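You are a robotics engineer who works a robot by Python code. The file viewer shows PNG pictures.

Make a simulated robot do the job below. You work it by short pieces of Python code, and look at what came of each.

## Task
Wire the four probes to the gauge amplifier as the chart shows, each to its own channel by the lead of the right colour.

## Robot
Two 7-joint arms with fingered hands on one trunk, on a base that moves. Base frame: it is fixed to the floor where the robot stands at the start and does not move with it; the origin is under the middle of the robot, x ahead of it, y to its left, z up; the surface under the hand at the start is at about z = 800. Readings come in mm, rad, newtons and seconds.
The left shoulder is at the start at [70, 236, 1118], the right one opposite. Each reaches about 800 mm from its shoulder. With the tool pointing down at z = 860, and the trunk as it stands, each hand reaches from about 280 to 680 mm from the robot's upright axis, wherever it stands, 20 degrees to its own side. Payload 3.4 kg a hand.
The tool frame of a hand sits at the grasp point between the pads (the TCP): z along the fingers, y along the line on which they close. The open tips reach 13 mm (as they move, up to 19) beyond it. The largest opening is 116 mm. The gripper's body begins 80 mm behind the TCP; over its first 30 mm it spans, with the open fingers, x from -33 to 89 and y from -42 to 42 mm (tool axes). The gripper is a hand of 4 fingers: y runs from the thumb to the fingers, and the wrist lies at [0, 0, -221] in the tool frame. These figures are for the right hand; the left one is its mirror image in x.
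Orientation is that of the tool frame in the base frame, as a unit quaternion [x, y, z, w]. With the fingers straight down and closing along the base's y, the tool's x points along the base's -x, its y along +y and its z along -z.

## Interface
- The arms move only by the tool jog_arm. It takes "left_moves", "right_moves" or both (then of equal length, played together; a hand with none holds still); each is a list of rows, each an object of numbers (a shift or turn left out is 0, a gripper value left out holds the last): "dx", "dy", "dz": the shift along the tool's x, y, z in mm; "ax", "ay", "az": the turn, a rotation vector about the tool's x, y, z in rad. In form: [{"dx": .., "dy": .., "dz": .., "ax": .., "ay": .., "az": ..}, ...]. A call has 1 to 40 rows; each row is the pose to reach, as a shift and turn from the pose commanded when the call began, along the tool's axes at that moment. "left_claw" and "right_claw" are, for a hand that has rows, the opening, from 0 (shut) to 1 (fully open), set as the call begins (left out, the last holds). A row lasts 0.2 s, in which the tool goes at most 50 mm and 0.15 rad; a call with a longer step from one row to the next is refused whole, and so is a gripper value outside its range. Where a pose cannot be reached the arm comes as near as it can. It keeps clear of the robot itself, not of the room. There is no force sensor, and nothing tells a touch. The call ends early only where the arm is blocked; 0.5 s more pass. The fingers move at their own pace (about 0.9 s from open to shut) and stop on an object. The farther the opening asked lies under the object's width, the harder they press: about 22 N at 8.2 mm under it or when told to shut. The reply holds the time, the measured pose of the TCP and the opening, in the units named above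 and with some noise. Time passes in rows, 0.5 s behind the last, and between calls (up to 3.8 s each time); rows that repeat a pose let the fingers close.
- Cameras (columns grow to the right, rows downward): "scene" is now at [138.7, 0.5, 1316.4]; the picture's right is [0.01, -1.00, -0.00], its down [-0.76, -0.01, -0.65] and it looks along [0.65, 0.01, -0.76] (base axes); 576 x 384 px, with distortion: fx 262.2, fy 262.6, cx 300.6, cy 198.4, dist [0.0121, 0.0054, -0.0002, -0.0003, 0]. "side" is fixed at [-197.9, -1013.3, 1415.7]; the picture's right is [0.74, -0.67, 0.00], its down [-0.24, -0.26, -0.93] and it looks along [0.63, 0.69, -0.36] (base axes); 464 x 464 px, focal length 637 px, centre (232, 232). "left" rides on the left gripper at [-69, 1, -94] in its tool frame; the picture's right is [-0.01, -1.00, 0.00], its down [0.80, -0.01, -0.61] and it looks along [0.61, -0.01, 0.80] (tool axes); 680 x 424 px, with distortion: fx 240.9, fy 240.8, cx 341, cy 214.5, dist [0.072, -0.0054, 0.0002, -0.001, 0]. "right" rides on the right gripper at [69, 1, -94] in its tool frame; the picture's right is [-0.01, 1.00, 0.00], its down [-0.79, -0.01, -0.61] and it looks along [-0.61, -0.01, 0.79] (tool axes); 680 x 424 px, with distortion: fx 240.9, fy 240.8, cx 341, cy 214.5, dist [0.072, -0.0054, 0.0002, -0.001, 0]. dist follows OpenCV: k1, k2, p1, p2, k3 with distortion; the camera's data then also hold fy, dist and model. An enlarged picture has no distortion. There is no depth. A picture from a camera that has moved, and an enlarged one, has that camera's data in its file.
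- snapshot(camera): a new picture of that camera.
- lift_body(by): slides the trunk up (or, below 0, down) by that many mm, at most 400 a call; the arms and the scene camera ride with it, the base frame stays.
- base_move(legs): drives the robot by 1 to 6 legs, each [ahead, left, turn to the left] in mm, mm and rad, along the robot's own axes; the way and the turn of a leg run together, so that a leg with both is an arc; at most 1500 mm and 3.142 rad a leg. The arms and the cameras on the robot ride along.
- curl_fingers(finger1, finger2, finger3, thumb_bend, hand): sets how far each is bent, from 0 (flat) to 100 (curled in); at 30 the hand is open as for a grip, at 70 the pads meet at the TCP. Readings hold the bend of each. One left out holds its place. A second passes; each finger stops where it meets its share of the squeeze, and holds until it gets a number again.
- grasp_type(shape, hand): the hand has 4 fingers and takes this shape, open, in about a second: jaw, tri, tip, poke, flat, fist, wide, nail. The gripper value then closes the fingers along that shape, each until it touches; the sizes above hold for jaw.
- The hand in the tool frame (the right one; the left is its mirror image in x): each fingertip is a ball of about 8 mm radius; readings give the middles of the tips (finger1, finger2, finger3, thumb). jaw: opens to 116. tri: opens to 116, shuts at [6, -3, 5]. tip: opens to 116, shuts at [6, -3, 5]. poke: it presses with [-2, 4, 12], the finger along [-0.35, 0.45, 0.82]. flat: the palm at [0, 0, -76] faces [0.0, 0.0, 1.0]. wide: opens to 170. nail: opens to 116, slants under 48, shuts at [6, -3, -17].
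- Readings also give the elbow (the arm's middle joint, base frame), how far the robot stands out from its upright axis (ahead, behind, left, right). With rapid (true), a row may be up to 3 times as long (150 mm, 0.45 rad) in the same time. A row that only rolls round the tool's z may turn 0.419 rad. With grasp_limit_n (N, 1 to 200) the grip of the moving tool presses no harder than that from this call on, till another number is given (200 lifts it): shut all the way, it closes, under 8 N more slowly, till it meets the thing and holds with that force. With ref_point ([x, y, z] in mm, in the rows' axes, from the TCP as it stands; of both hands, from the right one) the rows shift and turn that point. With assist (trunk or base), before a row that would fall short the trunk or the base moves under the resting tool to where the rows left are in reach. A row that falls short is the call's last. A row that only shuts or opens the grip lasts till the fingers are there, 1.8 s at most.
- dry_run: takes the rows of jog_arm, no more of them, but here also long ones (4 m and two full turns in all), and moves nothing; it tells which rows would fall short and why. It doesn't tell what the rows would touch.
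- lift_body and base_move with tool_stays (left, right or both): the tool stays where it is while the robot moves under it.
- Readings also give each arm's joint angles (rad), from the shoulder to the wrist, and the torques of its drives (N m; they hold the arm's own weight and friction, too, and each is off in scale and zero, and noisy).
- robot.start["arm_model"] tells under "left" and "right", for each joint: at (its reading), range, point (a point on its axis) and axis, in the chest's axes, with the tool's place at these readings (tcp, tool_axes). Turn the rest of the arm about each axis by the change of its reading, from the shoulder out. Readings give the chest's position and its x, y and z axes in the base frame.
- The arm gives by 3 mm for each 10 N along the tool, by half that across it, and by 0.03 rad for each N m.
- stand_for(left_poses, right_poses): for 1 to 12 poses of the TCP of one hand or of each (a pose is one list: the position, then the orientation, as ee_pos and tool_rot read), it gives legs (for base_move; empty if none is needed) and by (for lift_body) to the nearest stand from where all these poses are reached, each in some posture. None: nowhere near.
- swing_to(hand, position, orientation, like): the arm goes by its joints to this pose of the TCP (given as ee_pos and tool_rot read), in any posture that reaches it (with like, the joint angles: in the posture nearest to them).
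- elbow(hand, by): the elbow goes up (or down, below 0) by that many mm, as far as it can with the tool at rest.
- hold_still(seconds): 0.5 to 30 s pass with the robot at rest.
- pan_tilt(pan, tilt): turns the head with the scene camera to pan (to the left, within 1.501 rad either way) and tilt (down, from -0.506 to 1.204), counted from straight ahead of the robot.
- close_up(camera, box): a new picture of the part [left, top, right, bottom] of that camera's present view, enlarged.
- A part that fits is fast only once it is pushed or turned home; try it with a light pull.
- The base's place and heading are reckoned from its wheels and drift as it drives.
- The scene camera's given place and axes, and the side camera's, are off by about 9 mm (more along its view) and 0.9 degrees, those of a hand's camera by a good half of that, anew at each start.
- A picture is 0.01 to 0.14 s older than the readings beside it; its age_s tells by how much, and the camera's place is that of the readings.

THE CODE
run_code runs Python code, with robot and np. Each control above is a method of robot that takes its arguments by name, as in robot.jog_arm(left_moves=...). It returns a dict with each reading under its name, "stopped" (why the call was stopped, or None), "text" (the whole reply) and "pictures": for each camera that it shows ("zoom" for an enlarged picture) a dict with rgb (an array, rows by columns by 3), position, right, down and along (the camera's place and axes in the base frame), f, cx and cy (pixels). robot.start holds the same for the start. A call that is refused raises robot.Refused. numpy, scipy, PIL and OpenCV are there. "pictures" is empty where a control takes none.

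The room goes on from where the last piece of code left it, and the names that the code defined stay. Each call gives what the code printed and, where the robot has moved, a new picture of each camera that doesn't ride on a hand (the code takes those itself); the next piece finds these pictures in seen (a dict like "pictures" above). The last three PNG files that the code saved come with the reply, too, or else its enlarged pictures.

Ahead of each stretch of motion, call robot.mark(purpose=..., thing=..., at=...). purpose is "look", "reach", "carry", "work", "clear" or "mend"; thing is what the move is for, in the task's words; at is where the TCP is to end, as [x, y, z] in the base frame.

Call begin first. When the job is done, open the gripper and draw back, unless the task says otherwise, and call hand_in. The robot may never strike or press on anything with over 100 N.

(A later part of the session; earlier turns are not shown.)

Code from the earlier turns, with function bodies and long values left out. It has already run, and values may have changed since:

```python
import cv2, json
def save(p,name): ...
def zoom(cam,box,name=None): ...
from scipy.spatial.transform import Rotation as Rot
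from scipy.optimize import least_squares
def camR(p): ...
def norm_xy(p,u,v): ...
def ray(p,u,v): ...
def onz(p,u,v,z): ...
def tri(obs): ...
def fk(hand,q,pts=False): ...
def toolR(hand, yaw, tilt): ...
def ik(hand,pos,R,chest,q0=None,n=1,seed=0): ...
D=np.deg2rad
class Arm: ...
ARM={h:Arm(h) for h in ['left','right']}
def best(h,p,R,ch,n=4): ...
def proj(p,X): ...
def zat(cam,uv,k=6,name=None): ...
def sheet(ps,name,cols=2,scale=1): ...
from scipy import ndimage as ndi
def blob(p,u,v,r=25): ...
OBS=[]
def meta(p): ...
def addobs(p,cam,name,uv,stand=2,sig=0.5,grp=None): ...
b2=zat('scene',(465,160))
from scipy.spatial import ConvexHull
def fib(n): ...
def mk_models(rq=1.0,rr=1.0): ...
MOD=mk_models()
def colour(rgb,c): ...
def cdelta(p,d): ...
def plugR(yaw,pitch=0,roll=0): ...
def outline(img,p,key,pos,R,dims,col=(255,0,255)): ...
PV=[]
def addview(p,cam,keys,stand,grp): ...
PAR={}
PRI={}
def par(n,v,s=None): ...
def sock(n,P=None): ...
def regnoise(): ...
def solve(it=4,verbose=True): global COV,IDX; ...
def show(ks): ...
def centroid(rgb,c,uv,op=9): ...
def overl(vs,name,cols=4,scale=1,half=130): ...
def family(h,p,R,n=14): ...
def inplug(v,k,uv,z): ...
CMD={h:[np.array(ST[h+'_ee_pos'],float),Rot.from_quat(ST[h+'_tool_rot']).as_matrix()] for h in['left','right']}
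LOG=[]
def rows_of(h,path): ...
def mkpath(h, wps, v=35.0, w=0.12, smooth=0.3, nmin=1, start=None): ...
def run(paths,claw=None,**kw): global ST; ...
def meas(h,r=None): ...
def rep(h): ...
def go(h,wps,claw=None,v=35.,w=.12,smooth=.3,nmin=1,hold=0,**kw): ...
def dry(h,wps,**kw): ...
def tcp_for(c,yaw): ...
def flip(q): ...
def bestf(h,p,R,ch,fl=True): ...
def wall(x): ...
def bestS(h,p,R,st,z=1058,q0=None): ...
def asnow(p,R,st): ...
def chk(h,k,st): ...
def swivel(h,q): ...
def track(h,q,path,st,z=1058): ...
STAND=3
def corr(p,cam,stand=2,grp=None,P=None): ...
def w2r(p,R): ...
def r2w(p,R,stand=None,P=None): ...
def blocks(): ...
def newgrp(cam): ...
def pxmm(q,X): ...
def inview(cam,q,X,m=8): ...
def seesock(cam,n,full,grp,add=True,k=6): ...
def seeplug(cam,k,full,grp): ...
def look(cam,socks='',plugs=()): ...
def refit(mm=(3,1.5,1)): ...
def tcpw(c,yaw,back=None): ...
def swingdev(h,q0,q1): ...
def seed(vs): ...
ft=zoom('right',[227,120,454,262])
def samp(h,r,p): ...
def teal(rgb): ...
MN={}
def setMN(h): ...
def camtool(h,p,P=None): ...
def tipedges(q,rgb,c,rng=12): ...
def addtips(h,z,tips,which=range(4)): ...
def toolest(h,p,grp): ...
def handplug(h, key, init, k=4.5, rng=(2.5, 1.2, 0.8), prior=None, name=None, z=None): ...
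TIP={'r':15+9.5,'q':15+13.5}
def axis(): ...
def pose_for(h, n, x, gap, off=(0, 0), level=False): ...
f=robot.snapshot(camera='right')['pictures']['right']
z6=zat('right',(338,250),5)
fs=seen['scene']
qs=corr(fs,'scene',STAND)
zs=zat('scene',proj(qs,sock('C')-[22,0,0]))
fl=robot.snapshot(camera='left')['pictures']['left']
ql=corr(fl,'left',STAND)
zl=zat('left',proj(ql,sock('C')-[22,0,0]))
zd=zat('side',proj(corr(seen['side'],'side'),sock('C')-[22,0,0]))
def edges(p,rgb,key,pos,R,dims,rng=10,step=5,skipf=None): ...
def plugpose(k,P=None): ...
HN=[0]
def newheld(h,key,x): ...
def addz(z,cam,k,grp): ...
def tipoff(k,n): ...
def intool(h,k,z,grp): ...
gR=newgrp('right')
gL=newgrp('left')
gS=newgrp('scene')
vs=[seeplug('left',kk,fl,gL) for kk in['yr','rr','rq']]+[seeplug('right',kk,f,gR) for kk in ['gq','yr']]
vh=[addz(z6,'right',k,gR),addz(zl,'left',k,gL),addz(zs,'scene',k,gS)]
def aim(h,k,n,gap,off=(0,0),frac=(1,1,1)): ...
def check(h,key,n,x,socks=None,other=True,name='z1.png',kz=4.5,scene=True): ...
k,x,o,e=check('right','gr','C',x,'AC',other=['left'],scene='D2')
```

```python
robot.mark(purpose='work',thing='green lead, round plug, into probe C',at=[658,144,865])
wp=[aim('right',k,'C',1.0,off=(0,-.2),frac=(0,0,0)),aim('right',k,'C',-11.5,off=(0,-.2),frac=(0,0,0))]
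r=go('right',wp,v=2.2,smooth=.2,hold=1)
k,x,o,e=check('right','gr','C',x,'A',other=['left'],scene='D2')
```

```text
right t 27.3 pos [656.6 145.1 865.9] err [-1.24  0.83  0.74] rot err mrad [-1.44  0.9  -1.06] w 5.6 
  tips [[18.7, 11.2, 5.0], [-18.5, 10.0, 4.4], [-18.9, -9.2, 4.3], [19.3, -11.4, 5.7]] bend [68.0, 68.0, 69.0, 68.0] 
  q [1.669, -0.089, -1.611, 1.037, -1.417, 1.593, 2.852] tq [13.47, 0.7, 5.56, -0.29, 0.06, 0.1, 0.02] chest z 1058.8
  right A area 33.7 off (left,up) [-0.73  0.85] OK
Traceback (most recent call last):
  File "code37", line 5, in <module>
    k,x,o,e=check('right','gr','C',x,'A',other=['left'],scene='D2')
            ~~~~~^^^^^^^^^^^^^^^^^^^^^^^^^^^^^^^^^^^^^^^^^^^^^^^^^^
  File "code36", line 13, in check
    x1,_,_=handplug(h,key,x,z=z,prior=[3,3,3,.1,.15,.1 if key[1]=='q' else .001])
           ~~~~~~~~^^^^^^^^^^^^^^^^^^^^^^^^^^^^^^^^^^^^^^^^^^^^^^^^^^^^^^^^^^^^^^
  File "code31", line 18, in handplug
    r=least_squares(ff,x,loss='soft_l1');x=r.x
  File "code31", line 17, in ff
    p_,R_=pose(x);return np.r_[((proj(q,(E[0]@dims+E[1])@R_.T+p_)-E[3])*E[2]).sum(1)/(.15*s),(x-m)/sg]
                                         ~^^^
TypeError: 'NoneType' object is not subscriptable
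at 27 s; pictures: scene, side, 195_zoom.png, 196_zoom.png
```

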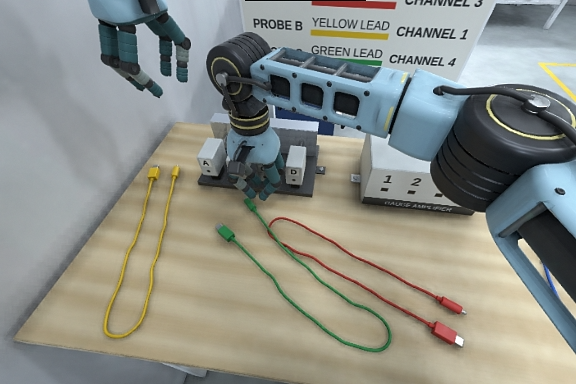

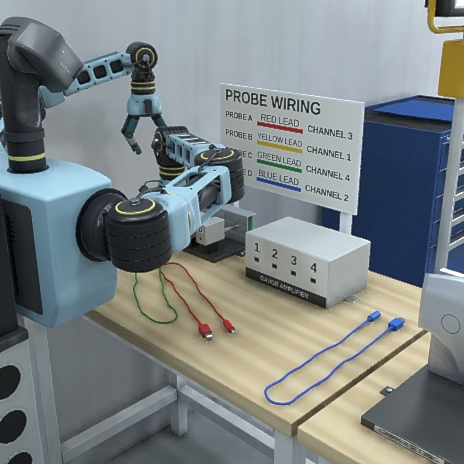

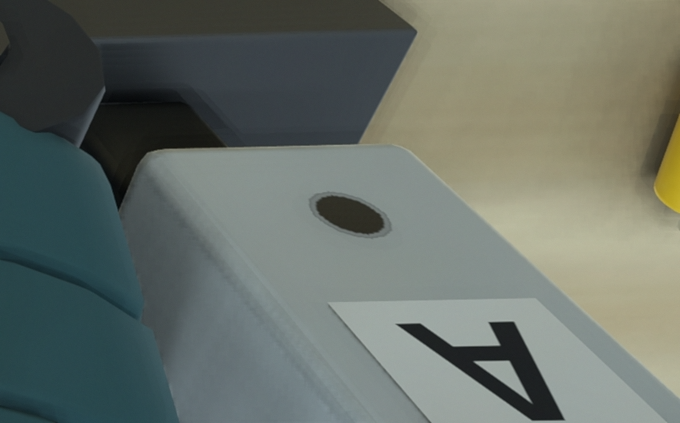

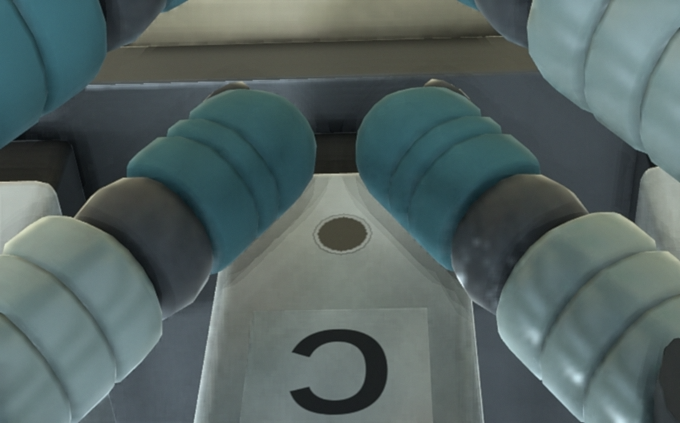

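```python
PAR.pop('Pgr3',None);PRI.pop('Pgr3',None)
f=robot.snapshot(camera='right')['pictures']['right'];fl=robot.snapshot(camera='left')['pictures']['left'];fs=seen['scene']
zs=zat('scene',(253,205));c=onz(corr(fs,'scene',STAND),251,204,809);print(c)
zl=zat('left',proj(corr(fl,'left',STAND),c),4)
zr_=zat('right',proj(corr(f,'right',STAND),c),3)
sheet([f,zs,zl,zr_],'z1.png')
g=OBS[-1]['grp'];seesock('right','C',f,g,k=5);solve(2)
pe,Re=toolest('right',f,g);a,l,y=axis()
print('tool-cmd',pe-r2w(*CMD['right'])[0]);Rp=Re@toolR('right',0,0).T@plugR(*x[3:]);d=pe+Re@x[:3]+Rp[:,0]*TIP['r']-sock('C');print('where the tip would be (gap,left,up)',-d@a,d@l,d[2])
print([r['right_joint torques'] for r in LOG[-4:]])
```

```text
[653.94 170.18 809.  ]
  right C area 30.3 off (left,up) [-1.12  0.58] OK
chi 0.10012083882383574 2560
tool-cmd [-0.87 -0.37  2.59]
where the tip would be (gap,left,up) -10.49370004192611 -0.6591068505970694 1.600258481487117
[[11.33, 0.01, 5.7, -0.05, 0.07, -0.01, 0.03], [12.64, 0.25, 6.03, -0.58, 0.0, 0.03, 0.03], [13.27, 0.61, 5.7, -0.43, 0.05, 0.02, 0.07], [13.47, 0.7, 5.56, -0.29, 0.06, 0.1, 0.02]]
at 27 s; pictures: z1.png
```

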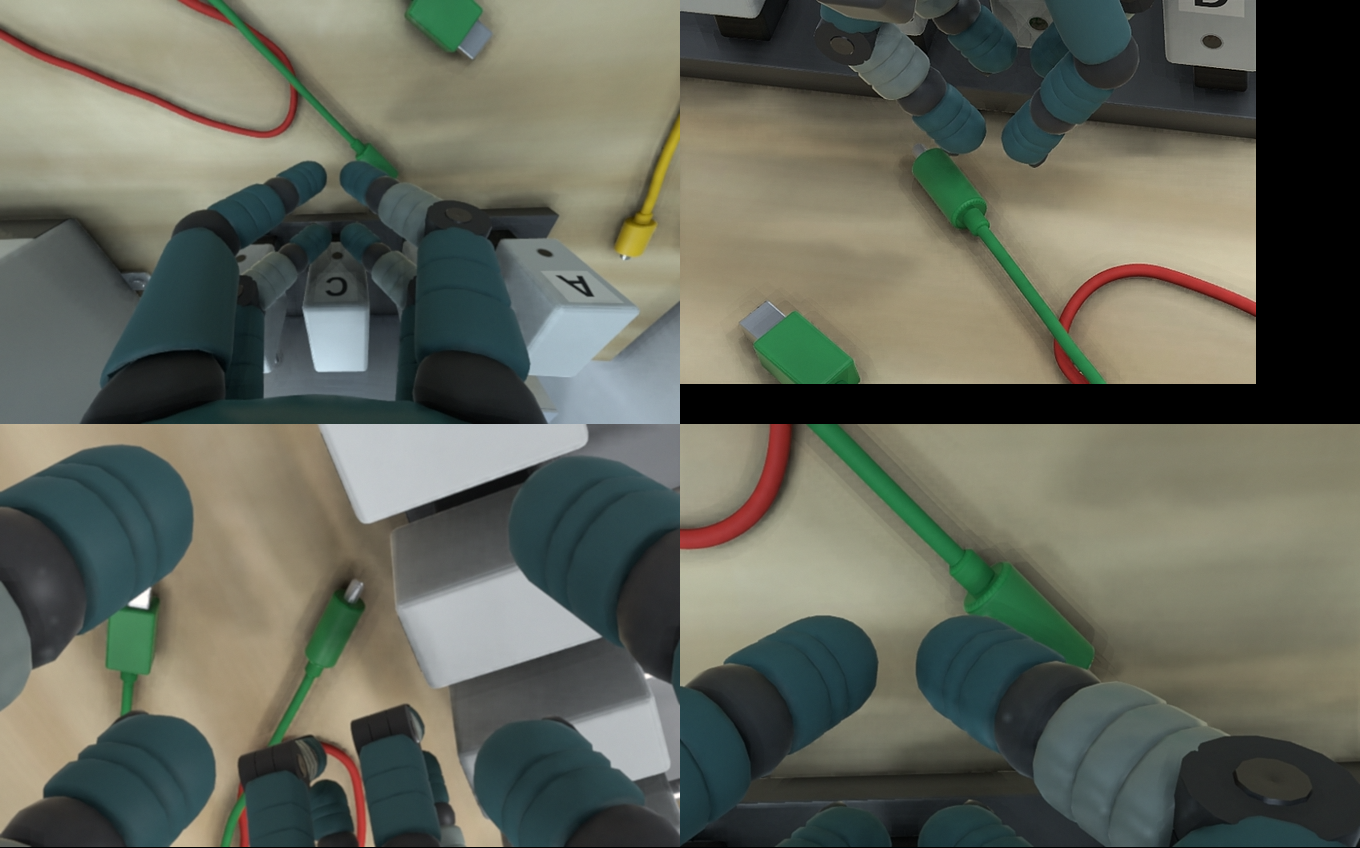

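```python
def fkw(h,r):
    T,R,_,_=ARM[h].fk(r[h+'_joint angles']);C=np.array(r['chest axes']).T;return C@T+np.array(r['chest position']),C@R
grps=[]
for o in OBS:
    if o['cam']=='right' and o['stand']==3 and o['grp'] not in grps: grps.append(o['grp'])
print(grps,len(LOG))
logs={grps[1]:LOG[2],grps[2]:LOG[3],grps[3]:LOG[6],grps[4]:LOG[7],grps[5]:LOG[8]}
for g_,r_ in logs.items():
    p=[o for o in OBS if o['grp']==g_][0]['p'];Rt=camR(p)@MN['right'][1].T;pt=np.array(p['position'])-Rt@MN['right'][0]
    pe,Re=w2r(*toolest('right',p,g_));pm,Rm=meas('right',r_);pf,Rf=fkw('right',r_)
    rv=lambda R:1000*Rot.from_matrix(R@Rm.T).as_rotvec()
    print(g_,'ee',pm,'cam-ee',pt-pm,rv(Rt),'BA-ee',pe-pm,rv(Re),'fk-ee',pf-pm,rv(Rf),'n',PAR['n'+g_][:3],1000*PAR['n'+g_][3:])
    for o in OBS:
        if o['grp']==g_: print('     ',o['name'],proj(corr(o['p'],'right',3,g_),sock(o['name']))-o['uv'],o['sig'])
```

```text
['right12', 'right15', 'right16', 'right17', 'right20', 'right23'] 9
right15 ee [570.3 -38.9 985.6] cam-ee [ 0.53 -1.66  0.37] [-0.22 -0.63  1.63] BA-ee [ 0.32 -0.7   0.33] [ 1.21 -0.11  3.14] fk-ee [-3.38 -0.04  0.44] [ 1.2  -2.24  3.67] n [0.35 0.07 0.12] [-0.22  1.17  0.31]
      C [-0.16  0.04] 0.5
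      D [ 0.16 -0.03] 0.5
      1 [0.14 0.06] 0.5
      3 [-0.04 -0.04] 0.5
right16 ee [606.1 153.5 858.2] cam-ee [ 0.51 -0.36  1.46] [ 0.13  0.69 -1.11] BA-ee [-0.04 -0.21  0.91] [ 0.1   1.83 -0.51] fk-ee [-2.42 -0.98  1.09] [ 1.82 -1.34 -1.97] n [ 0.09 -0.53  0.21] [0.75 0.22 0.73]
      A [ 0.01 -0.01] 0.573900014863889
      B [-0.03  0.11] 0.6656609354584941
      D [ 0.08 -0.17] 0.6873580306633217
right17 ee [633.3 143.2 864.3] cam-ee [-0.52 -1.55  0.48] [-1.42  0.02 -1.67] BA-ee [ 0.28 -1.2   0.75] [-1.8  -1.34  0.13] fk-ee [-2.75 -1.21  0.91] [-0.75 -4.   -1.02] n [-0.08  0.49  0.14] [-1.21 -0.18 -1.07]
      A [-0.08 -0.05] 0.6043987235941192
      C [0.03 0.45] 0.5934255138329135
right20 ee [643.5 143.  864.1] cam-ee [0.62 0.38 1.7 ] [-2.62  0.18  0.91] BA-ee [ 0.47 -0.11  1.46] [-2.24  0.75  0.  ] fk-ee [-2.11 -0.31  2.05] [ 0.33 -4.05 -0.98] n [-0.77 -0.35 -0.02] [ 0.72 -1.09  1.6 ]
      A [0.09 0.23] 0.6477731315190826
      C [-0.37 -0.22] 0.6236053379924443
right23 ee [656.6 145.1 865.9] cam-ee [ 0.23 -1.96  2.27] [-2.35 -0.95 -1.75] BA-ee [ 0.37 -1.2   1.85] [-2.36 -0.55  0.13] fk-ee [-1.99 -0.43  2.03] [ 0.73 -6.21  1.67] n [ 0.32 -0.22  0.3 ] [ 0.54  0.15 -0.93]
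      A [-0.11 -0.26] 0.6742728387688657
      C [5.08 0.08] 0.644330934576566
at 27 s; pictures: none, as the robot has not moved
```

```python
OBS.pop()
a=zat('scene',(160,75),6);b=zat('scene',(258,188),6)
fd=seen['side'];c=zat('side',(142,135),6)
sheet([cv2.resize(a['rgb'][100:350,130:500],None,fx=2.4,fy=2.4,interpolation=cv2.INTER_CUBIC),cv2.resize(b['rgb'][60:310,100:470],None,fx=2.4,fy=2.4,interpolation=cv2.INTER_CUBIC)],'z1.png');save(c,'z2.png')
save({'rgb':cv2.resize(b2['rgb'][:260,:300],None,fx=3,fy=3,interpolation=cv2.INTER_CUBIC)},'z3.png')
```

```text
at 27 s; pictures: z1.png, z2.png, z3.png
```

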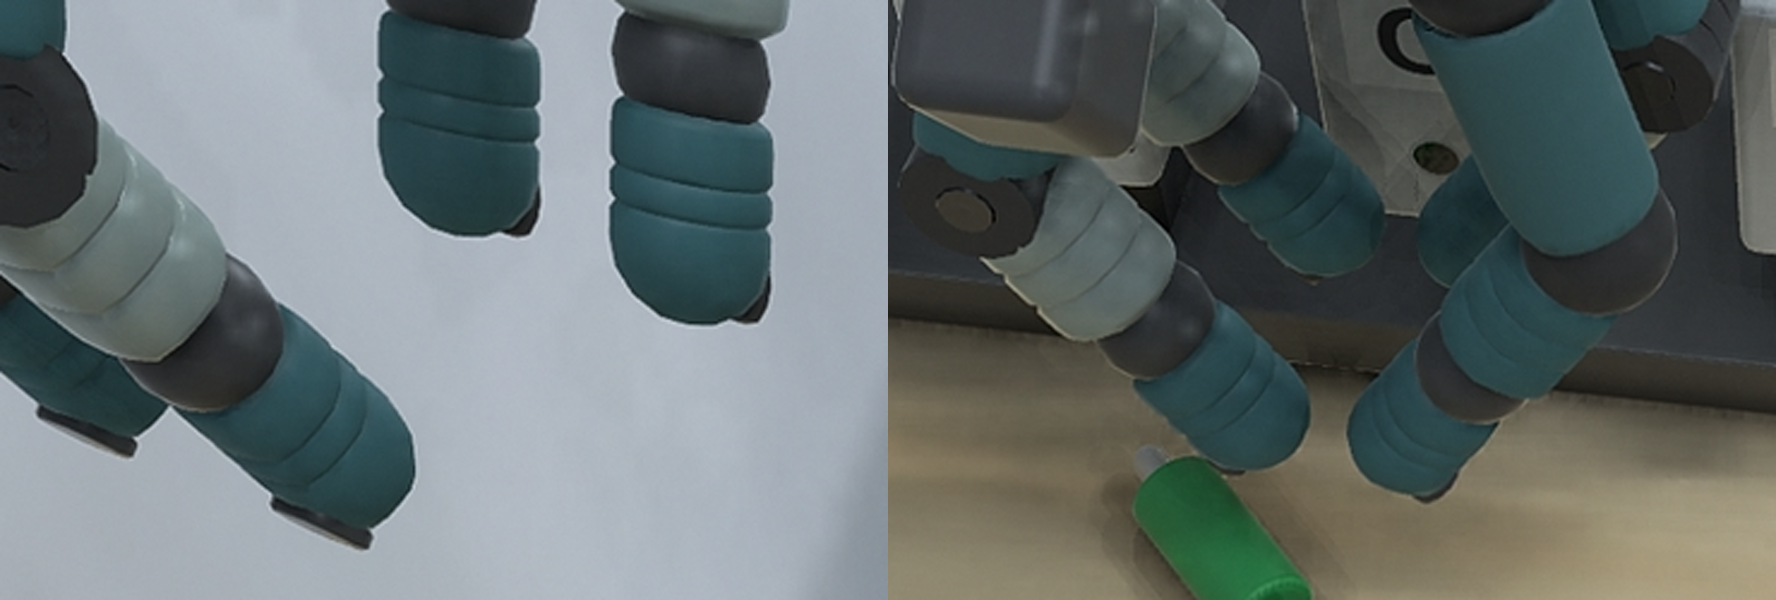

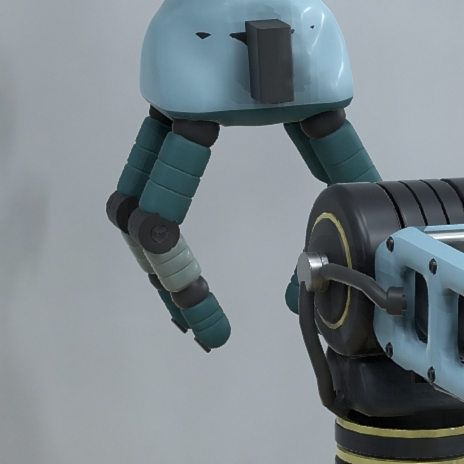

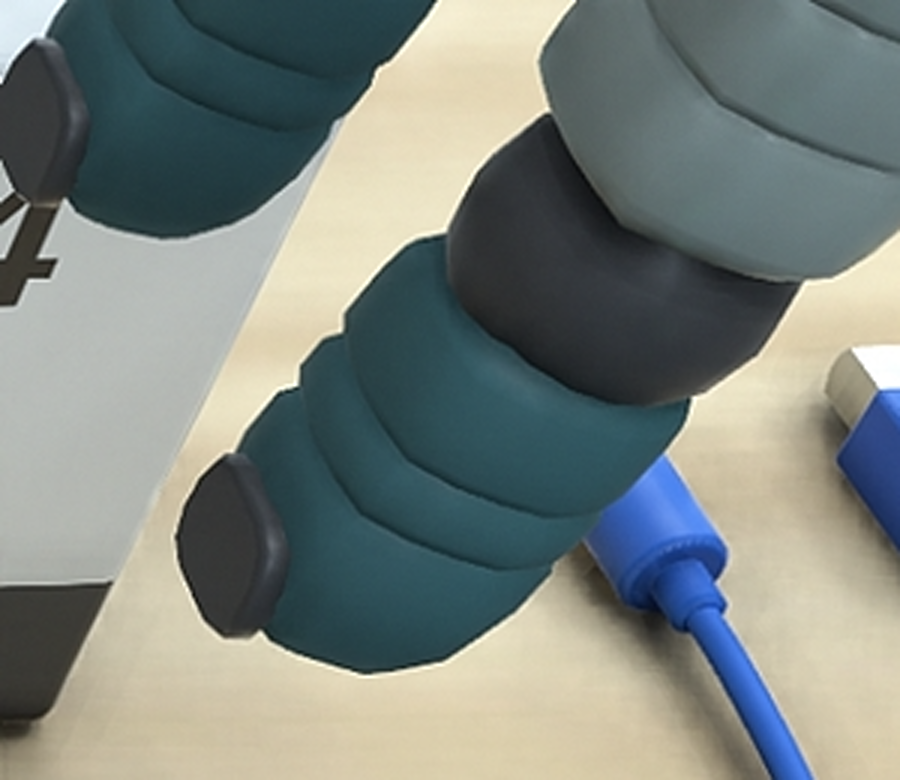

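```python
SD={'r':[3.24],'q':[6.5,4.57]}
def sockedge(z,qz,n,rng=2.2,free=False,c0=None):
    a,l,y=axis();up=np.array([0,0,1.]);c=sock(n);g=ndi.gaussian_filter(z['rgb'].astype(float).mean(2),.8)
    if n in'ABCD':
        th=np.linspace(0,2*np.pi,40,endpoint=False);N=np.c_[np.cos(th),np.sin(th)];Pp=N*SD['r'][0]
    else:
        w,hh=SD['q'];Pp=[];N=[]
        for s in(-1,1):
            for t in np.linspace(-.8,.8,11): Pp+=[(s*w,t*hh),(t*w,s*hh)];N+=[(s,0),(0,s)]
        Pp=np.array(Pp);N=np.array(N,float)
    off=np.zeros(2) if c0 is None else np.array(c0,float);sc=np.zeros(2)
    for rg in(rng,.8,.45):
        s=np.arange(-rg-.4,rg+.4,.04);ds=[];ok=[]
        for p_,n_ in zip(Pp,N):
            w_=p_+off+s[:,None]*n_;uv=proj(qz,c+w_[:,:1]*l+w_[:,1:]*up)
            v=np.log(ndi.map_coordinates(g,uv[:,::-1].T,order=1,mode='nearest')+15);gr=np.r_[np.zeros(5),v[10:]-v[:-10],np.zeros(5)]
            lin=np.exp(v);gl=np.r_[np.zeros(5),lin[10:]-lin[:-10],np.zeros(5)]
            k=10+np.argmax(gr[10:-10]);w2=np.arange(k-7,k+8);ww=np.clip(gl[w2]-.5*gl[w2].max(),0,None)
            ds.append((s[w2]*ww).sum()/(ww.sum()+1e-9));ok.append(gr[k]>.1 and uv.min()>1 and uv[:,0].max()<g.shape[1]-2 and uv[:,1].max()<g.shape[0]-2)
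        ds=np.array(ds);ok=np.array(ok)
        if ok.sum()<12: return None
        r=least_squares(lambda x:np.r_[(N[ok]@x[:2]+(N[ok]**2)@x[2:]-ds[ok])/.08,x[2:]/(.5 if free else .05)],np.zeros(4),loss='cauchy');off=off+r.x[:2];sc=r.x[2:]
    inl=np.abs(r.fun[:-2])<2;Ni=N[ok][inl];sd=.08/np.sqrt(np.maximum((Ni**2).sum(0),1e-3))
    return off,sc,inl.sum()/len(N),proj(qz,c+off[0]*l+off[1]*up),sd
def seesock(cam,n,full,grp,add=True,k=6,z=None,free=False,c0=None):
    q=corr(full,cam,STAND,grp);uv=inview(cam,q,sock(n))
    if uv is None: return None
    if z is None: z=zat(cam,uv,k)
    qz=corr(z,cam,STAND,grp);u=proj(qz,sock(n));s=pxmm(qz,sock(n));b=sockedge(z,qz,n,free=free,c0=c0)
    im=z['rgb'].copy();cv2.drawMarker(im,tuple(int(round(x)) for x in u),(0,255,0),0,8,1)
    if b is not None:
        ok=b[2]>.5 and b[4].max()<.06
        print(' ',cam,n,'off (left,up)',b[0],'size',b[1],'inl %.2f'%b[2],'OK' if ok else 'rejected');cv2.drawMarker(im,tuple(int(round(x)) for x in b[3]),(255,0,0),1,8,1)
        if ok and add: addobs(z,cam,n,b[3],stand=STAND,grp=grp,sig=max(.5,.06*s))
    else: print(' ',cam,n,'not found')
    u=u.astype(int);return im[max(0,u[1]-70):u[1]+70,max(0,u[0]-100):u[0]+100]
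for n in '12D': seesock('scene',n,fs,None,add=False,free=True)
seesock('right','A',f,g,add=False,free=True);seesock('right','C',f,g,k=5,free=True)
# redo the half hidden socket C of the two earlier checks
for g_ in('right17','right20'):
    v=[v for v in PV if v['grp']==g_ and len(v['keys'][0])==3][0];zz=dict(v['p'],rgb=v['rgb'])
    OBS[:]=[o for o in OBS if not(o['grp']==g_ and o['name']=='C')];seesock('right','C',zz,g_,z=zz)
def regnoise():
    for o in OBS+PV:
        if o['grp'] and o['cam']!='side': par('n'+o['grp'],np.zeros(6),[.7,.7,.7,.0015,.0015,.0015] if o['cam']!='scene' else [.3,.3,.3,.0006,.0006,.0006])
for k_ in PRI:
    if k_.startswith('nright') or k_.startswith('nleft'): PRI[k_][1][:3]=.7
par('PgrA',[654,170,D(48)],[10,10,.3]);gS=newgrp('scene');gL=newgrp('left')
vs=[addz(zs,'scene','grA',gS),addz(zl,'left','grA',gL)];vs+=[seeplug('left',kk,fl,gL) for kk in('yr',)]
seed(vs);vs.append(addz(zr_,'right','grA',g));refit();show(['PgrA','zt','probe','right','mright'])
for g_,r_ in logs.items():
    p=[o for o in OBS if o['grp']==g_][0]['p'];pe,Re=w2r(*toolest('right',p,g_));print(g_,pe,pe-meas('right',r_)[0])
tipoff('gr1','C');tipoff('gr2','C')
pe,Re=toolest('right',f,g);a,l,y=axis();Rp=Re@toolR('right',0,0).T@plugR(*x[3:]);d=pe+Re@x[:3]+Rp[:,0]*TIP['r']-sock('C');print('where the tip would be (gap,left,up)',-d@a,d@l,d[2])
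overl(vs,'z1.png',half=150)
def onx(h,p,u,v,xx):
    o,d=ray(camtool(h,p),u,v);return o+d*(xx-o[0])/d[0]
print('DIP',onx('right',ft,105,222,19),onx('right',ft,530,222,19),'PIP disc',onx('right',f,458,214,30),'outer',onx('right',f,490,222,30))
```

```text
scene 1 off (left,up) [ 0.01 -0.17] size [ 0.03 -0.09] inl 0.91 OK
  scene 2 off (left,up) [ 0.03 -0.2 ] size [ 0.01 -0.08] inl 0.86 OK
  scene D off (left,up) [ 0.04 -0.1 ] size [ 0.03 -0.03] inl 0.97 OK
  right A off (left,up) [-0.03  0.  ] size [0.06 0.01] inl 1.00 OK
  right C off (left,up) [-0.63 -0.13] size [0.07 0.  ] inl 1.00 OK
  right C off (left,up) [-0.01 -0.17] size [ 0.04 -0.02] inl 1.00 OK
  right C off (left,up) [-0.01 -0.27] size [ 0.04 -0.04] inl 0.82 OK
chi 0.09842420866933625 2566
chi 0.12033765409223404 2726
chi 0.10014541610391992 2720
chi 0.09792461350004363 2717
PgrA [652.8118 172.0147   0.8299] +- [0.6183 0.5635 0.0048]
zt [801.7718] +- [0.7863]
probe [691.3825 176.1186 856.6266   0.0569  60.0014] +- [0.6046 0.58   0.7848 0.0016 0.0272]
right [ 4.3548 -2.5787 -3.2108  0.005  -0.0091 -0.0006] +- [0.382  0.4273 0.7722 0.001  0.0011 0.0013]
mright [-0.2539 -0.1282 -0.1026  0.0001 -0.0008  0.0006] +- [0.3106 0.3281 0.3401 0.0015 0.0014 0.0015]
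right15 [570.45 -39.5  985.91] [ 0.15 -0.6   0.31]
right16 [605.94 153.23 859.13] [-0.16 -0.27  0.93]
right17 [633.57 141.86 865.23] [ 0.27 -1.34  0.93]
right20 [644.08 142.68 865.69] [ 0.58 -0.32  1.59]
right23 [657.4  144.33 867.37] [ 0.8  -0.77  1.47]
tip gap,left,up [12.4   0.8   1.48] +- [0.26 0.19 0.28] yaw,pitch(down+),roll [ 2.01 -3.69 -0.1 ] +- [0.32 0.61 0.06]
tip gap,left,up [ 2.48 -0.92 -0.45] +- [0.34 0.12 0.3 ] yaw,pitch(down+),roll [-0.38 -0.47 -0.18] +- [0.24 0.76 0.06]
where the tip would be (gap,left,up) -11.160823003169437 -0.09059763026943653 0.9440998495233544
DIP [ 19.   -29.33  -9.27] [ 19.    29.86 -10.25] PIP disc [ 30.    38.05 -38.13] outer [ 30.    45.1  -41.88]
at 27 s; pictures: z1.png
```

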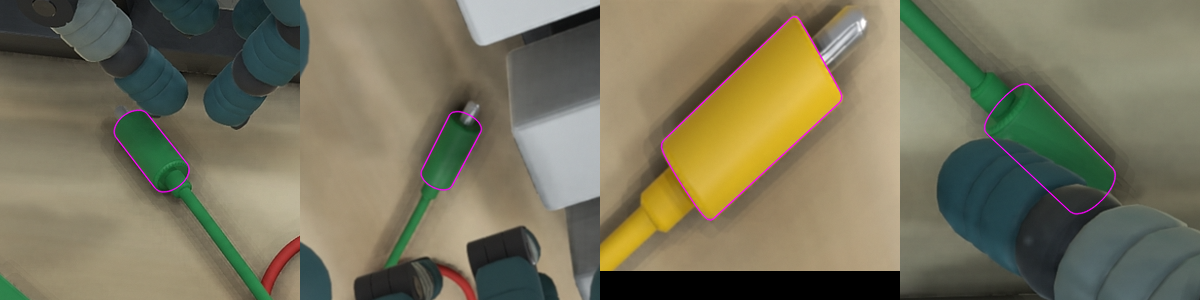

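```python
robot.mark(purpose='mend',thing='green lead, round plug',at=[632,160,793])
r=go('right',[w2r([622,150,864],toolR('right',D(18),0))],v=15,smooth=.6)
r=robot.grasp_type(shape='nail',hand='right');ST=r;print(r['right_fingertips'])
r=go('right',[w2r([626,156,845],toolR('right',D(28),0))],claw=.28,nmin=4,smooth=.6)
f=robot.snapshot(camera='right')['pictures']['right'];fl=robot.snapshot(camera='left')['pictures']['left'];fs=robot.snapshot(camera='scene')['pictures']['scene']
zs=zat('scene',proj(corr(fs,'scene',STAND),[626,156,885]),5);zl=zat('left',proj(corr(fl,'left',STAND),[636,156,875]),4)
ft=zoom('right',[190,150,490,337])
sheet([f,zs,zl,ft],'z1.png')
```

```text
right t 28.5 pos [624.1 148.3 864.7] err [ 1.22 -1.26  0.7 ] rot err mrad [ 4.26 -1.35 -0.85] w 5.6 
  tips [[18.7, 11.2, 5.0], [-18.5, 10.0, 4.4], [-18.9, -9.2, 4.3], [19.3, -11.4, 5.7]] bend [68.0, 68.0, 69.0, 68.0] 
  q [1.681, -0.044, -1.613, 1.251, -1.456, 1.555, 2.738] tq [11.89, 0.77, 6.18, -0.51, 0.08, 0.02, 0.02] chest z 1058.8
[[19.0, 63.8, 6.0], [-18.8, 63.4, 6.6], [-18.9, -63.9, 6.7], [19.0, -64.6, 4.3]]
right t 30.9 pos [627.6 155.4 844.2] err [ 0.72 -0.16 -0.8 ] rot err mrad [-4.37  0.97  0.4 ] w 36.4 
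  tips [[19.3, 25.2, -15.8], [-19.4, 26.8, -15.2], [-19.2, -24.6, -15.9], [19.3, -24.7, -16.6]] bend [61.0, 61.0, 61.0, 48.0] 
  q [1.646, -0.08, -1.635, 1.194, -1.48, 1.532, 2.538] tq [12.08, -0.27, 5.88, -0.6, 0.06, 0.13, 0.0] chest z 1058.8
at 31 s; pictures: scene, side, z1.png
```

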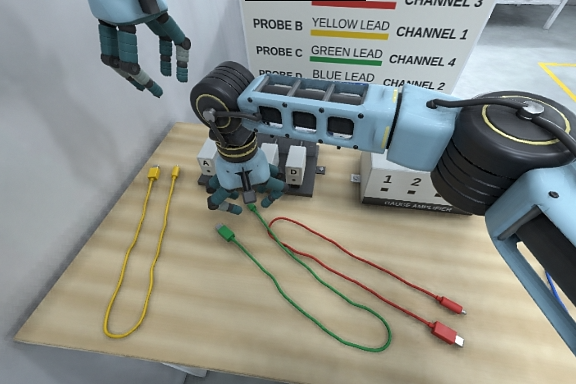

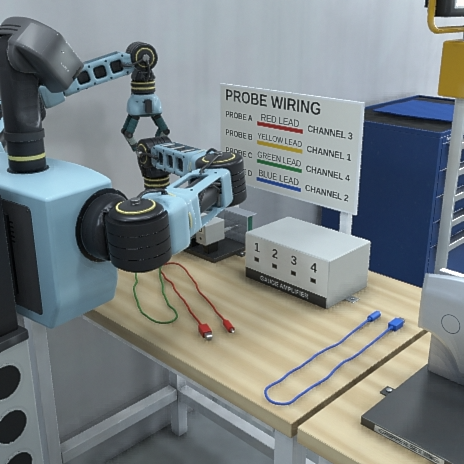

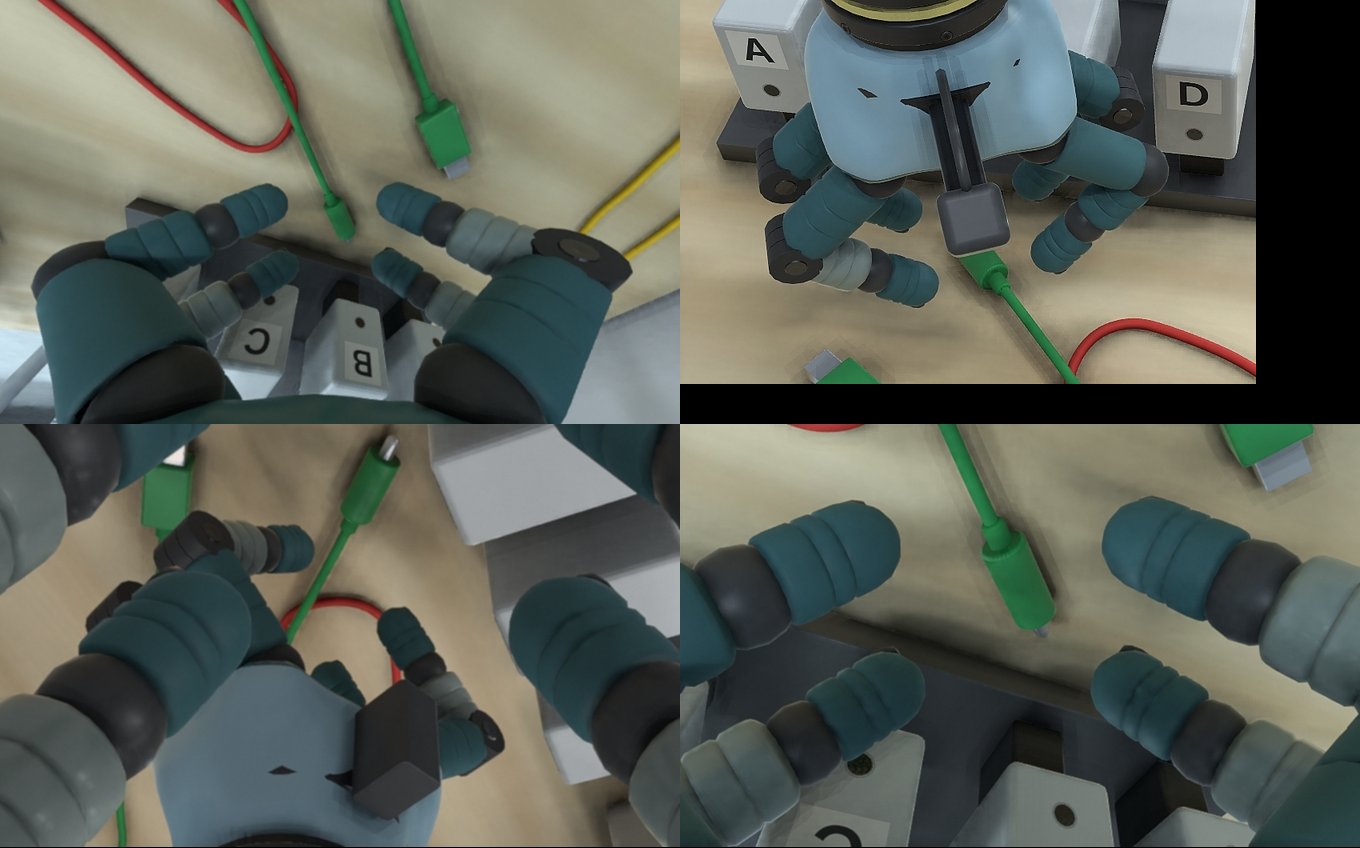

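```python
print('near: tip',onx('right',ft,470,122,19),'DIP',onx('right',ft,567,166,19),onx('right',ft,62,172,19),'PIP',onx('right',f,578,246,30),'outer',onx('right',f,632,270,30),'thumb outer',onx('right',f,33,285,19))
print('far: tip',onx('right',ft,448,266,-19),'DIP',onx('right',ft,530,311,-19),'tip',onx('right',ft,206,266,-19),'DIP',onx('right',ft,122,312,-19))
pw,Rw=r2w(*meas('right'));qs=corr(zs,'scene',STAND)
def ontool(q,u,v,xx):
    o,d=ray(q,u,v);o=Rw.T@(o-pw);d=Rw.T@d;return o+d*(xx-o[0])/d[0]
print('scene: far right PIP',ontool(qs,446,115,-8),'far left',ontool(qs,107,187,-8),'near left',ontool(qs,117,267,30))
print(pw+Rw@[-30,-72,-43],pw+Rw@[-8,-72,-43])
```

```text
near: tip [ 19.    25.89 -16.5 ] DIP [ 19.    38.61 -28.64] [ 19.   -39.48 -29.22] PIP [ 30.    60.35 -51.01] outer [ 30.    65.33 -58.01] thumb outer [ 19.   -75.02 -52.41]
far: tip [-19.    26.08 -15.67] DIP [-19.    40.54 -27.23] tip [-19.   -26.07 -15.36] DIP [-19.   -40.52 -27.13]
scene: far right PIP [ -8.   -62.44 -53.19] far left [ -8.    60.9  -53.53] near left [ 30.    60.7  -54.37]
[687.07 106.56 887.36] [667.65  96.23 887.42]
at 31 s; pictures: none, as the robot has not moved
```

```python
g=newgrp('right');seesock('right','B',f,g,k=5);vs=[seeplug('right',kk,f,g) for kk in('grA','gq')]
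im=addtips('right',ft,ST['right_fingertips'],which=(0,3))
refit((1.5,1));show(['PgrA','zt','right'])
pe,Re=toolest('right',f,g);print('tool-cmd',pe-r2w(*CMD['right'])[0])
qf=corr(f,'right',STAND,g);print('red loop',[onz(qf,*uv,804).round(0) for uv in[(293,118),(280,140),(260,150),(235,145)]])
p,R=plugpose('grA');y=PAR['PgrA'][2];pinch=p-4*R[:,0];psi=D(32)
t=pinch-19*np.array([np.cos(psi),np.sin(psi),0]);t[2]=PAR['zt'][0]-9.2
print(t,'trailing right tip',t+toolR('right',psi,0)@[19,-23,0])
```

```text
right B off (left,up) [0.29 0.26] size [ 0.02 -0.02] inl 1.00 OK
chi 0.0995516544966789 2827
chi 0.09654554213146108 2828
PgrA [653.0448 172.1393   0.8299] +- [0.5899 0.553  0.0042]
zt [801.4692] +- [0.698]
right [ 4.3845 -2.7519 -2.892   0.0048 -0.0091 -0.0007] +- [0.3653 0.4032 0.6696 0.001  0.0011 0.0013]
tool-cmd [ 0.76 -0.12  1.27]
red loop [array([606., 119., 804.]), array([621., 117., 804.]), array([632., 109., 804.]), array([636.,  95., 804.])]
[634.23 159.12 792.27] trailing right tip [630.31 129.55 792.27]
at 31 s; pictures: 223_zoom.png, 224_zoom.png, 225_zoom.png
```

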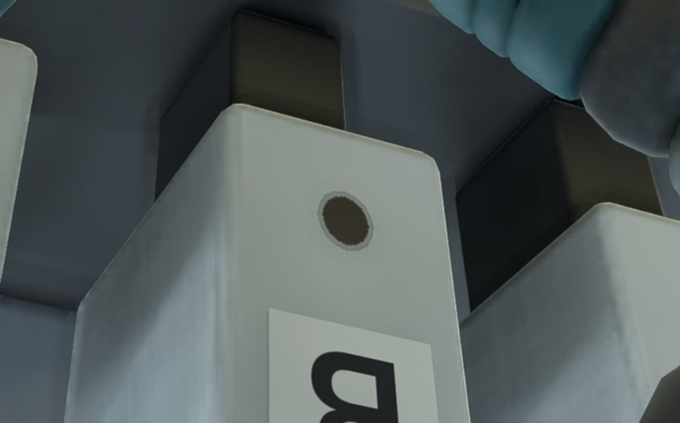

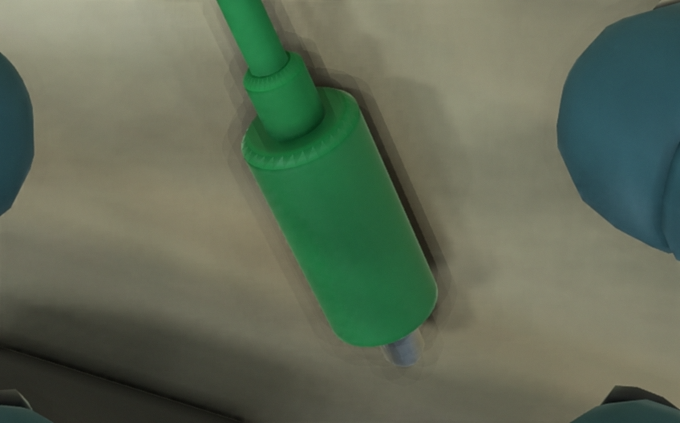

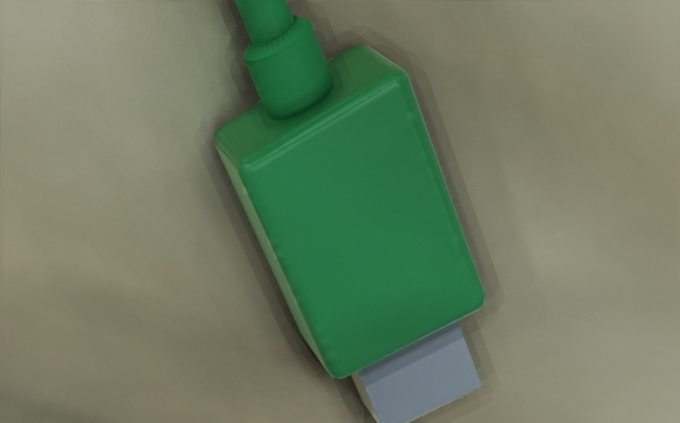

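```python
r=go('right',[w2r(t,toolR('right',psi,0))],claw=.225,v=12,smooth=.9,nmin=6)
x,z,im0=handplug('right','gr',[-23,1,-15,D(15.5),0,0],k=3,prior=[3,3,3,.05,.01,.001])
ok=abs(x[1]-1)<4 and x[2]<-13 and not r['stopped']
im1=im0
if ok:
    r=run({'right':[tuple(CMD['right'])]},{'right':.03})
    full=robot.snapshot(camera='right')['pictures']['right'];z=zat('right',proj(camtool('right',full),x[:3]),3);im1=z['rgb']
sheet([im0,im1],'z1.png')
```

```text
right t 32.8 pos [634.6 159.6 793.2] err [-0.51  0.86  0.93] rot err mrad [-4.4   0.82 -0.97] w 26.0 
  tips [[19.3, 21.0, -17.9], [-19.6, 20.1, -17.8], [-18.9, -21.5, -16.9], [17.3, -21.2, -16.6]] bend [65.0, 65.0, 65.0, 48.0] 
  q [1.557, -0.112, -1.698, 1.126, -1.531, 1.452, 2.436] tq [12.09, 0.01, 5.44, -0.06, -0.07, -0.03, 0.08] chest z 1058.8
plug in tool [-22.21   0.92 -15.7 ] yaw,pitch(down+),roll deg [14.9   1.84  0.  ] sd [0.25 0.03 0.22] [0.18 0.4  0.06] n 102 rms mm 0.07
right t 35.5 pos [634.6 159.5 793.2] err [-0.51  0.76  0.93] rot err mrad [-4.4   0.82 -0.97] w 4.8 
  tips [[19.3, 7.7, -19.5], [-18.8, 12.9, -18.0], [-18.7, -11.5, -17.3], [19.2, -7.8, -18.8]] bend [76.0, 72.0, 73.0, 51.0] 
  q [1.557, -0.11, -1.698, 1.127, -1.532, 1.452, 2.436] tq [12.64, -0.12, 5.6, -0.09, 0.0, 0.06, 0.08] chest z 1058.8
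at 36 s; pictures: scene, side, z1.png
```

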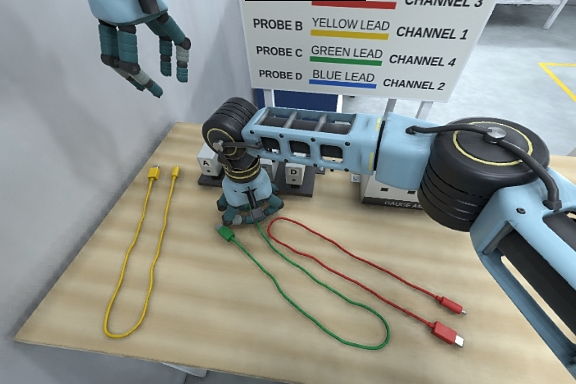

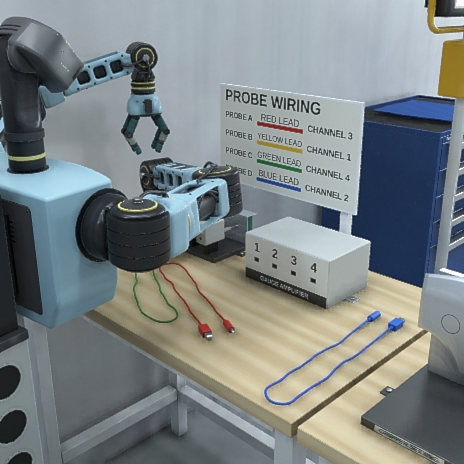

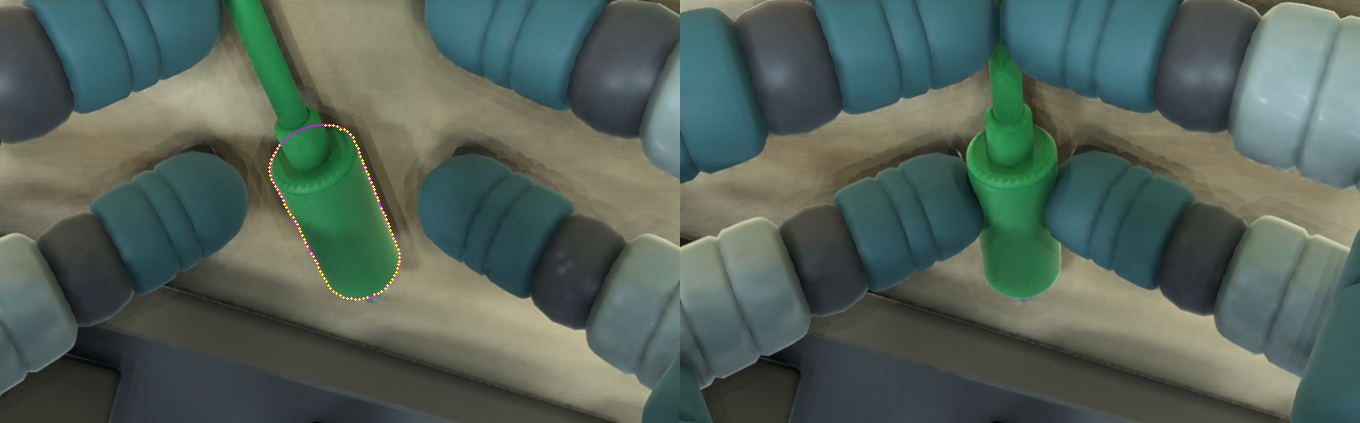

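```python
x,z,im=handplug('right','gr',[-22.5,.7,-16,D(3),D(1),0],z=z,prior=[3,3,3,.1,.1,.001])
robot.mark(purpose='carry',thing='green lead, round plug, to probe C',at=[658,144,841])
p0,R0_=CMD['right'];pt,Rt=w2r(*pose_for('right','C',x,12))
pa=mkpath('right',[(p0+[-3,-1,16],R0_)],v=8,smooth=0)
pb=mkpath('right',[(p0+[-3,-8,34],toolR('right',D(18),0)),(pt,Rt)],v=12,w=.1,smooth=.5,start=pa[-1])
r=run({'right':pa+pb+[pb[-1]]})
k,x,o,e=check('right','gr','C',x,'ABC',other=['left'],scene='D2',kz=3.6)
```

```text
plug in tool [-21.44   0.67 -15.79] yaw,pitch(down+),roll deg [1.81 2.61 0.  ] sd [0.55 0.04 0.5 ] [0.14 0.74 0.06] n 63 rms mm 0.10
right t 38.4 pos [636.1 142.3 842.3] err [-0.16 -0.29  0.69] rot err mrad [-6.02  1.93  5.16] w 4.1 
  tips [[18.4, 9.6, -17.2], [-19.0, 13.5, -15.9], [-19.3, -12.9, -15.6], [18.7, -9.8, -16.8]] bend [74.0, 72.0, 72.0, 50.0] 
  q [1.646, -0.037, -1.649, 1.222, -1.473, 1.524, 2.979] tq [12.66, 0.11, 5.94, -0.66, 0.0, 0.02, 0.03] chest z 1058.8
  right A off (left,up) [ 0.31 -0.56] size [ 0.02 -0.  ] inl 1.00 OK
  right B not found
  right C off (left,up) [-0.07 -0.52] size [0.05 0.  ] inl 1.00 OK
plug in tool [-21.39   0.32 -14.22] yaw,pitch(down+),roll deg [0.73 3.87 0.  ] sd [0.5  0.04 0.45] [0.16 0.64 0.06] n 61 rms mm 0.09
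  scene D off (left,up) [ 0.08 -0.07] size [-0.   -0.01] inl 0.88 OK
  scene 2 off (left,up) [ 0.07 -0.21] size [ 0.02 -0.1 ] inl 0.98 OK
chi 0.10168965252299585 2905
chi 0.10385602805386097 2910
tip gap,left,up [10.96 -1.54 -1.62] +- [0.39 0.16 0.24] yaw,pitch(down+),roll [-0.74  3.24 -0.38] +- [0.28 0.59 0.06]
in tool [-22.1    0.28 -13.55] [ 0.75  3.09 -0.02] tool-cmd [ 0.37 -0.97  0.9 ] [-6.39  2.33  6.06]
at 38 s; pictures: scene, side, z1.png
```

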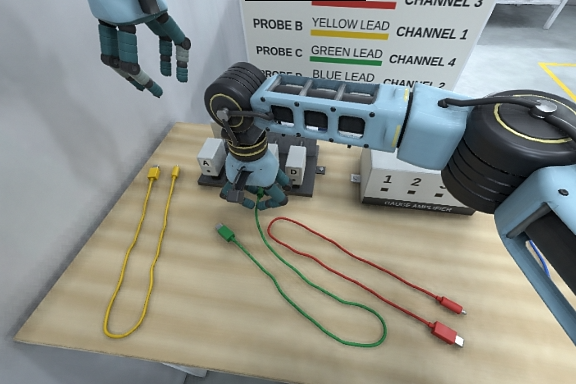

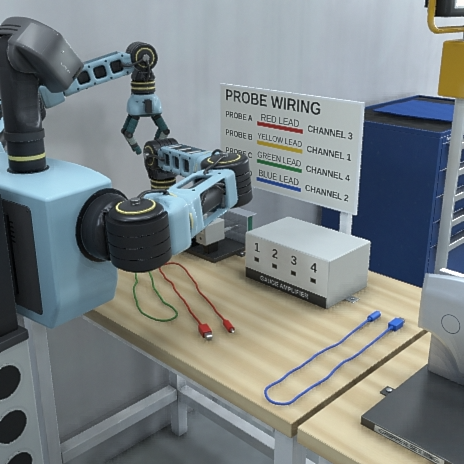

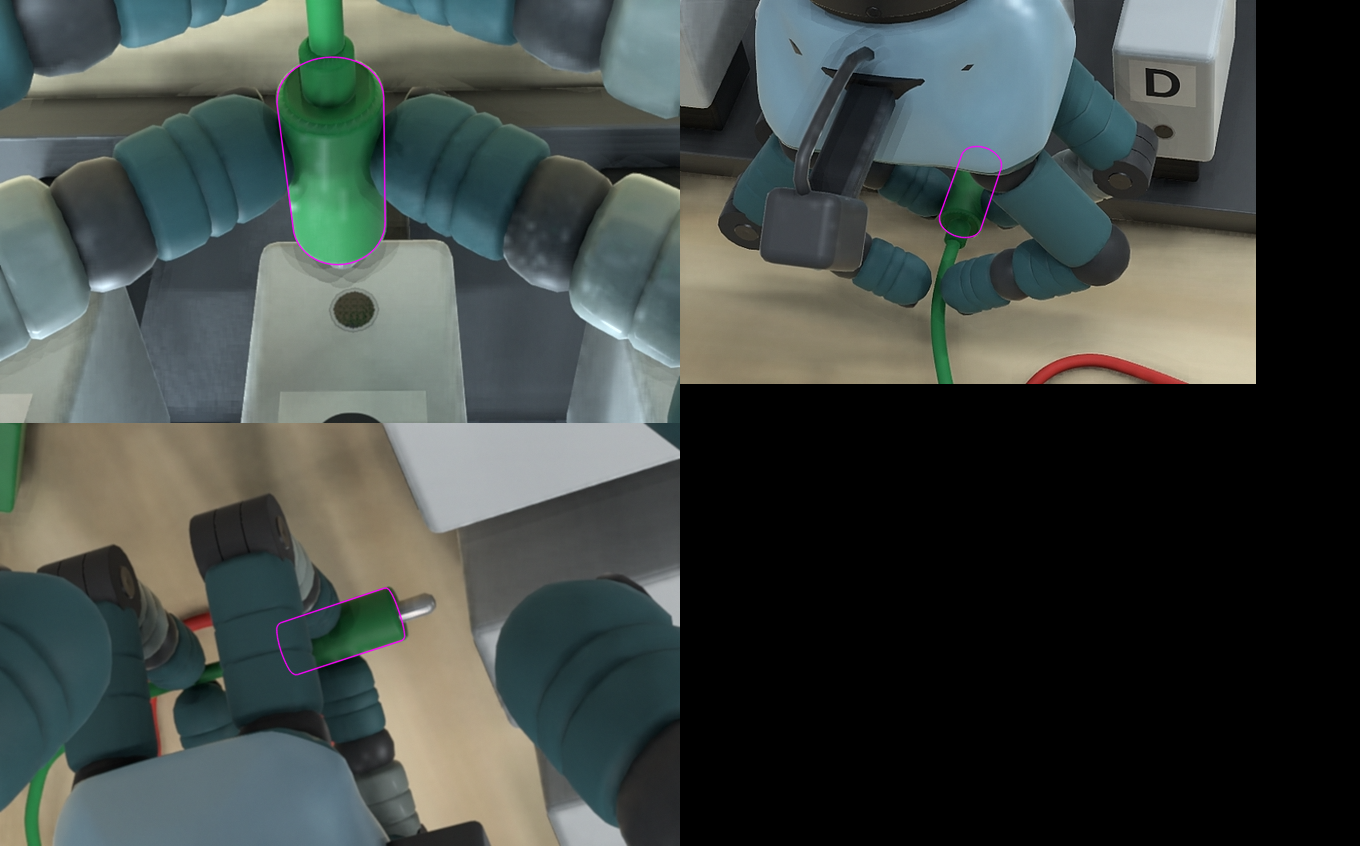

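```python
r=go('right',[aim('right',k,'C',2.,frac=(1,.9,0))],v=4,w=.025,smooth=.6,hold=1)
k,x,o,e=check('right','gr','C',x,'AC',other=['left'],scene='2',kz=3.6)
```

```text
right t 40.1 pos [645.7 144.5 840.6] err [-0.16  0.44 -0.27] rot err mrad [-1.89  0.81 -1.78] w 4.0 
  tips [[18.4, 9.6, -17.2], [-19.3, 11.9, -15.2], [-19.2, -12.1, -15.7], [18.7, -9.8, -16.8]] bend [74.0, 73.0, 73.0, 50.0] 
  q [1.656, -0.035, -1.665, 1.23, -1.511, 1.497, 2.981] tq [13.08, 0.07, 6.24, -0.8, 0.02, 0.05, 0.02] chest z 1058.8
  right A off (left,up) [ 1.35 -0.31] size [0.05 0.01] inl 1.00 OK
  right C off (left,up) [ 0.7  -0.35] size [ 0.05 -0.  ] inl 0.53 OK
plug in tool [-20.98   0.31 -14.7 ] yaw,pitch(down+),roll deg [ 0.61  3.3  -0.02] sd [0.83 0.07 0.77] [0.17 1.11 0.06] n 54 rms mm 0.10
  scene 2 off (left,up) [ 0.05 -0.2 ] size [ 0.01 -0.08] inl 0.91 OK
chi 0.10598872650677715 2978
chi 0.10915750668553334 2981
tip gap,left,up [2.16 0.   0.79] +- [0.48 0.14 0.24] yaw,pitch(down+),roll [-0.26 -0.99 -0.1 ] +- [0.28 0.72 0.06]
in tool [-22.12   0.19 -13.58] [ 0.86  1.92 -0.01] tool-cmd [ 0.14 -0.47  1.01] [-1.79 -0.01 -0.43]
at 40 s; pictures: scene, side, z1.png
```

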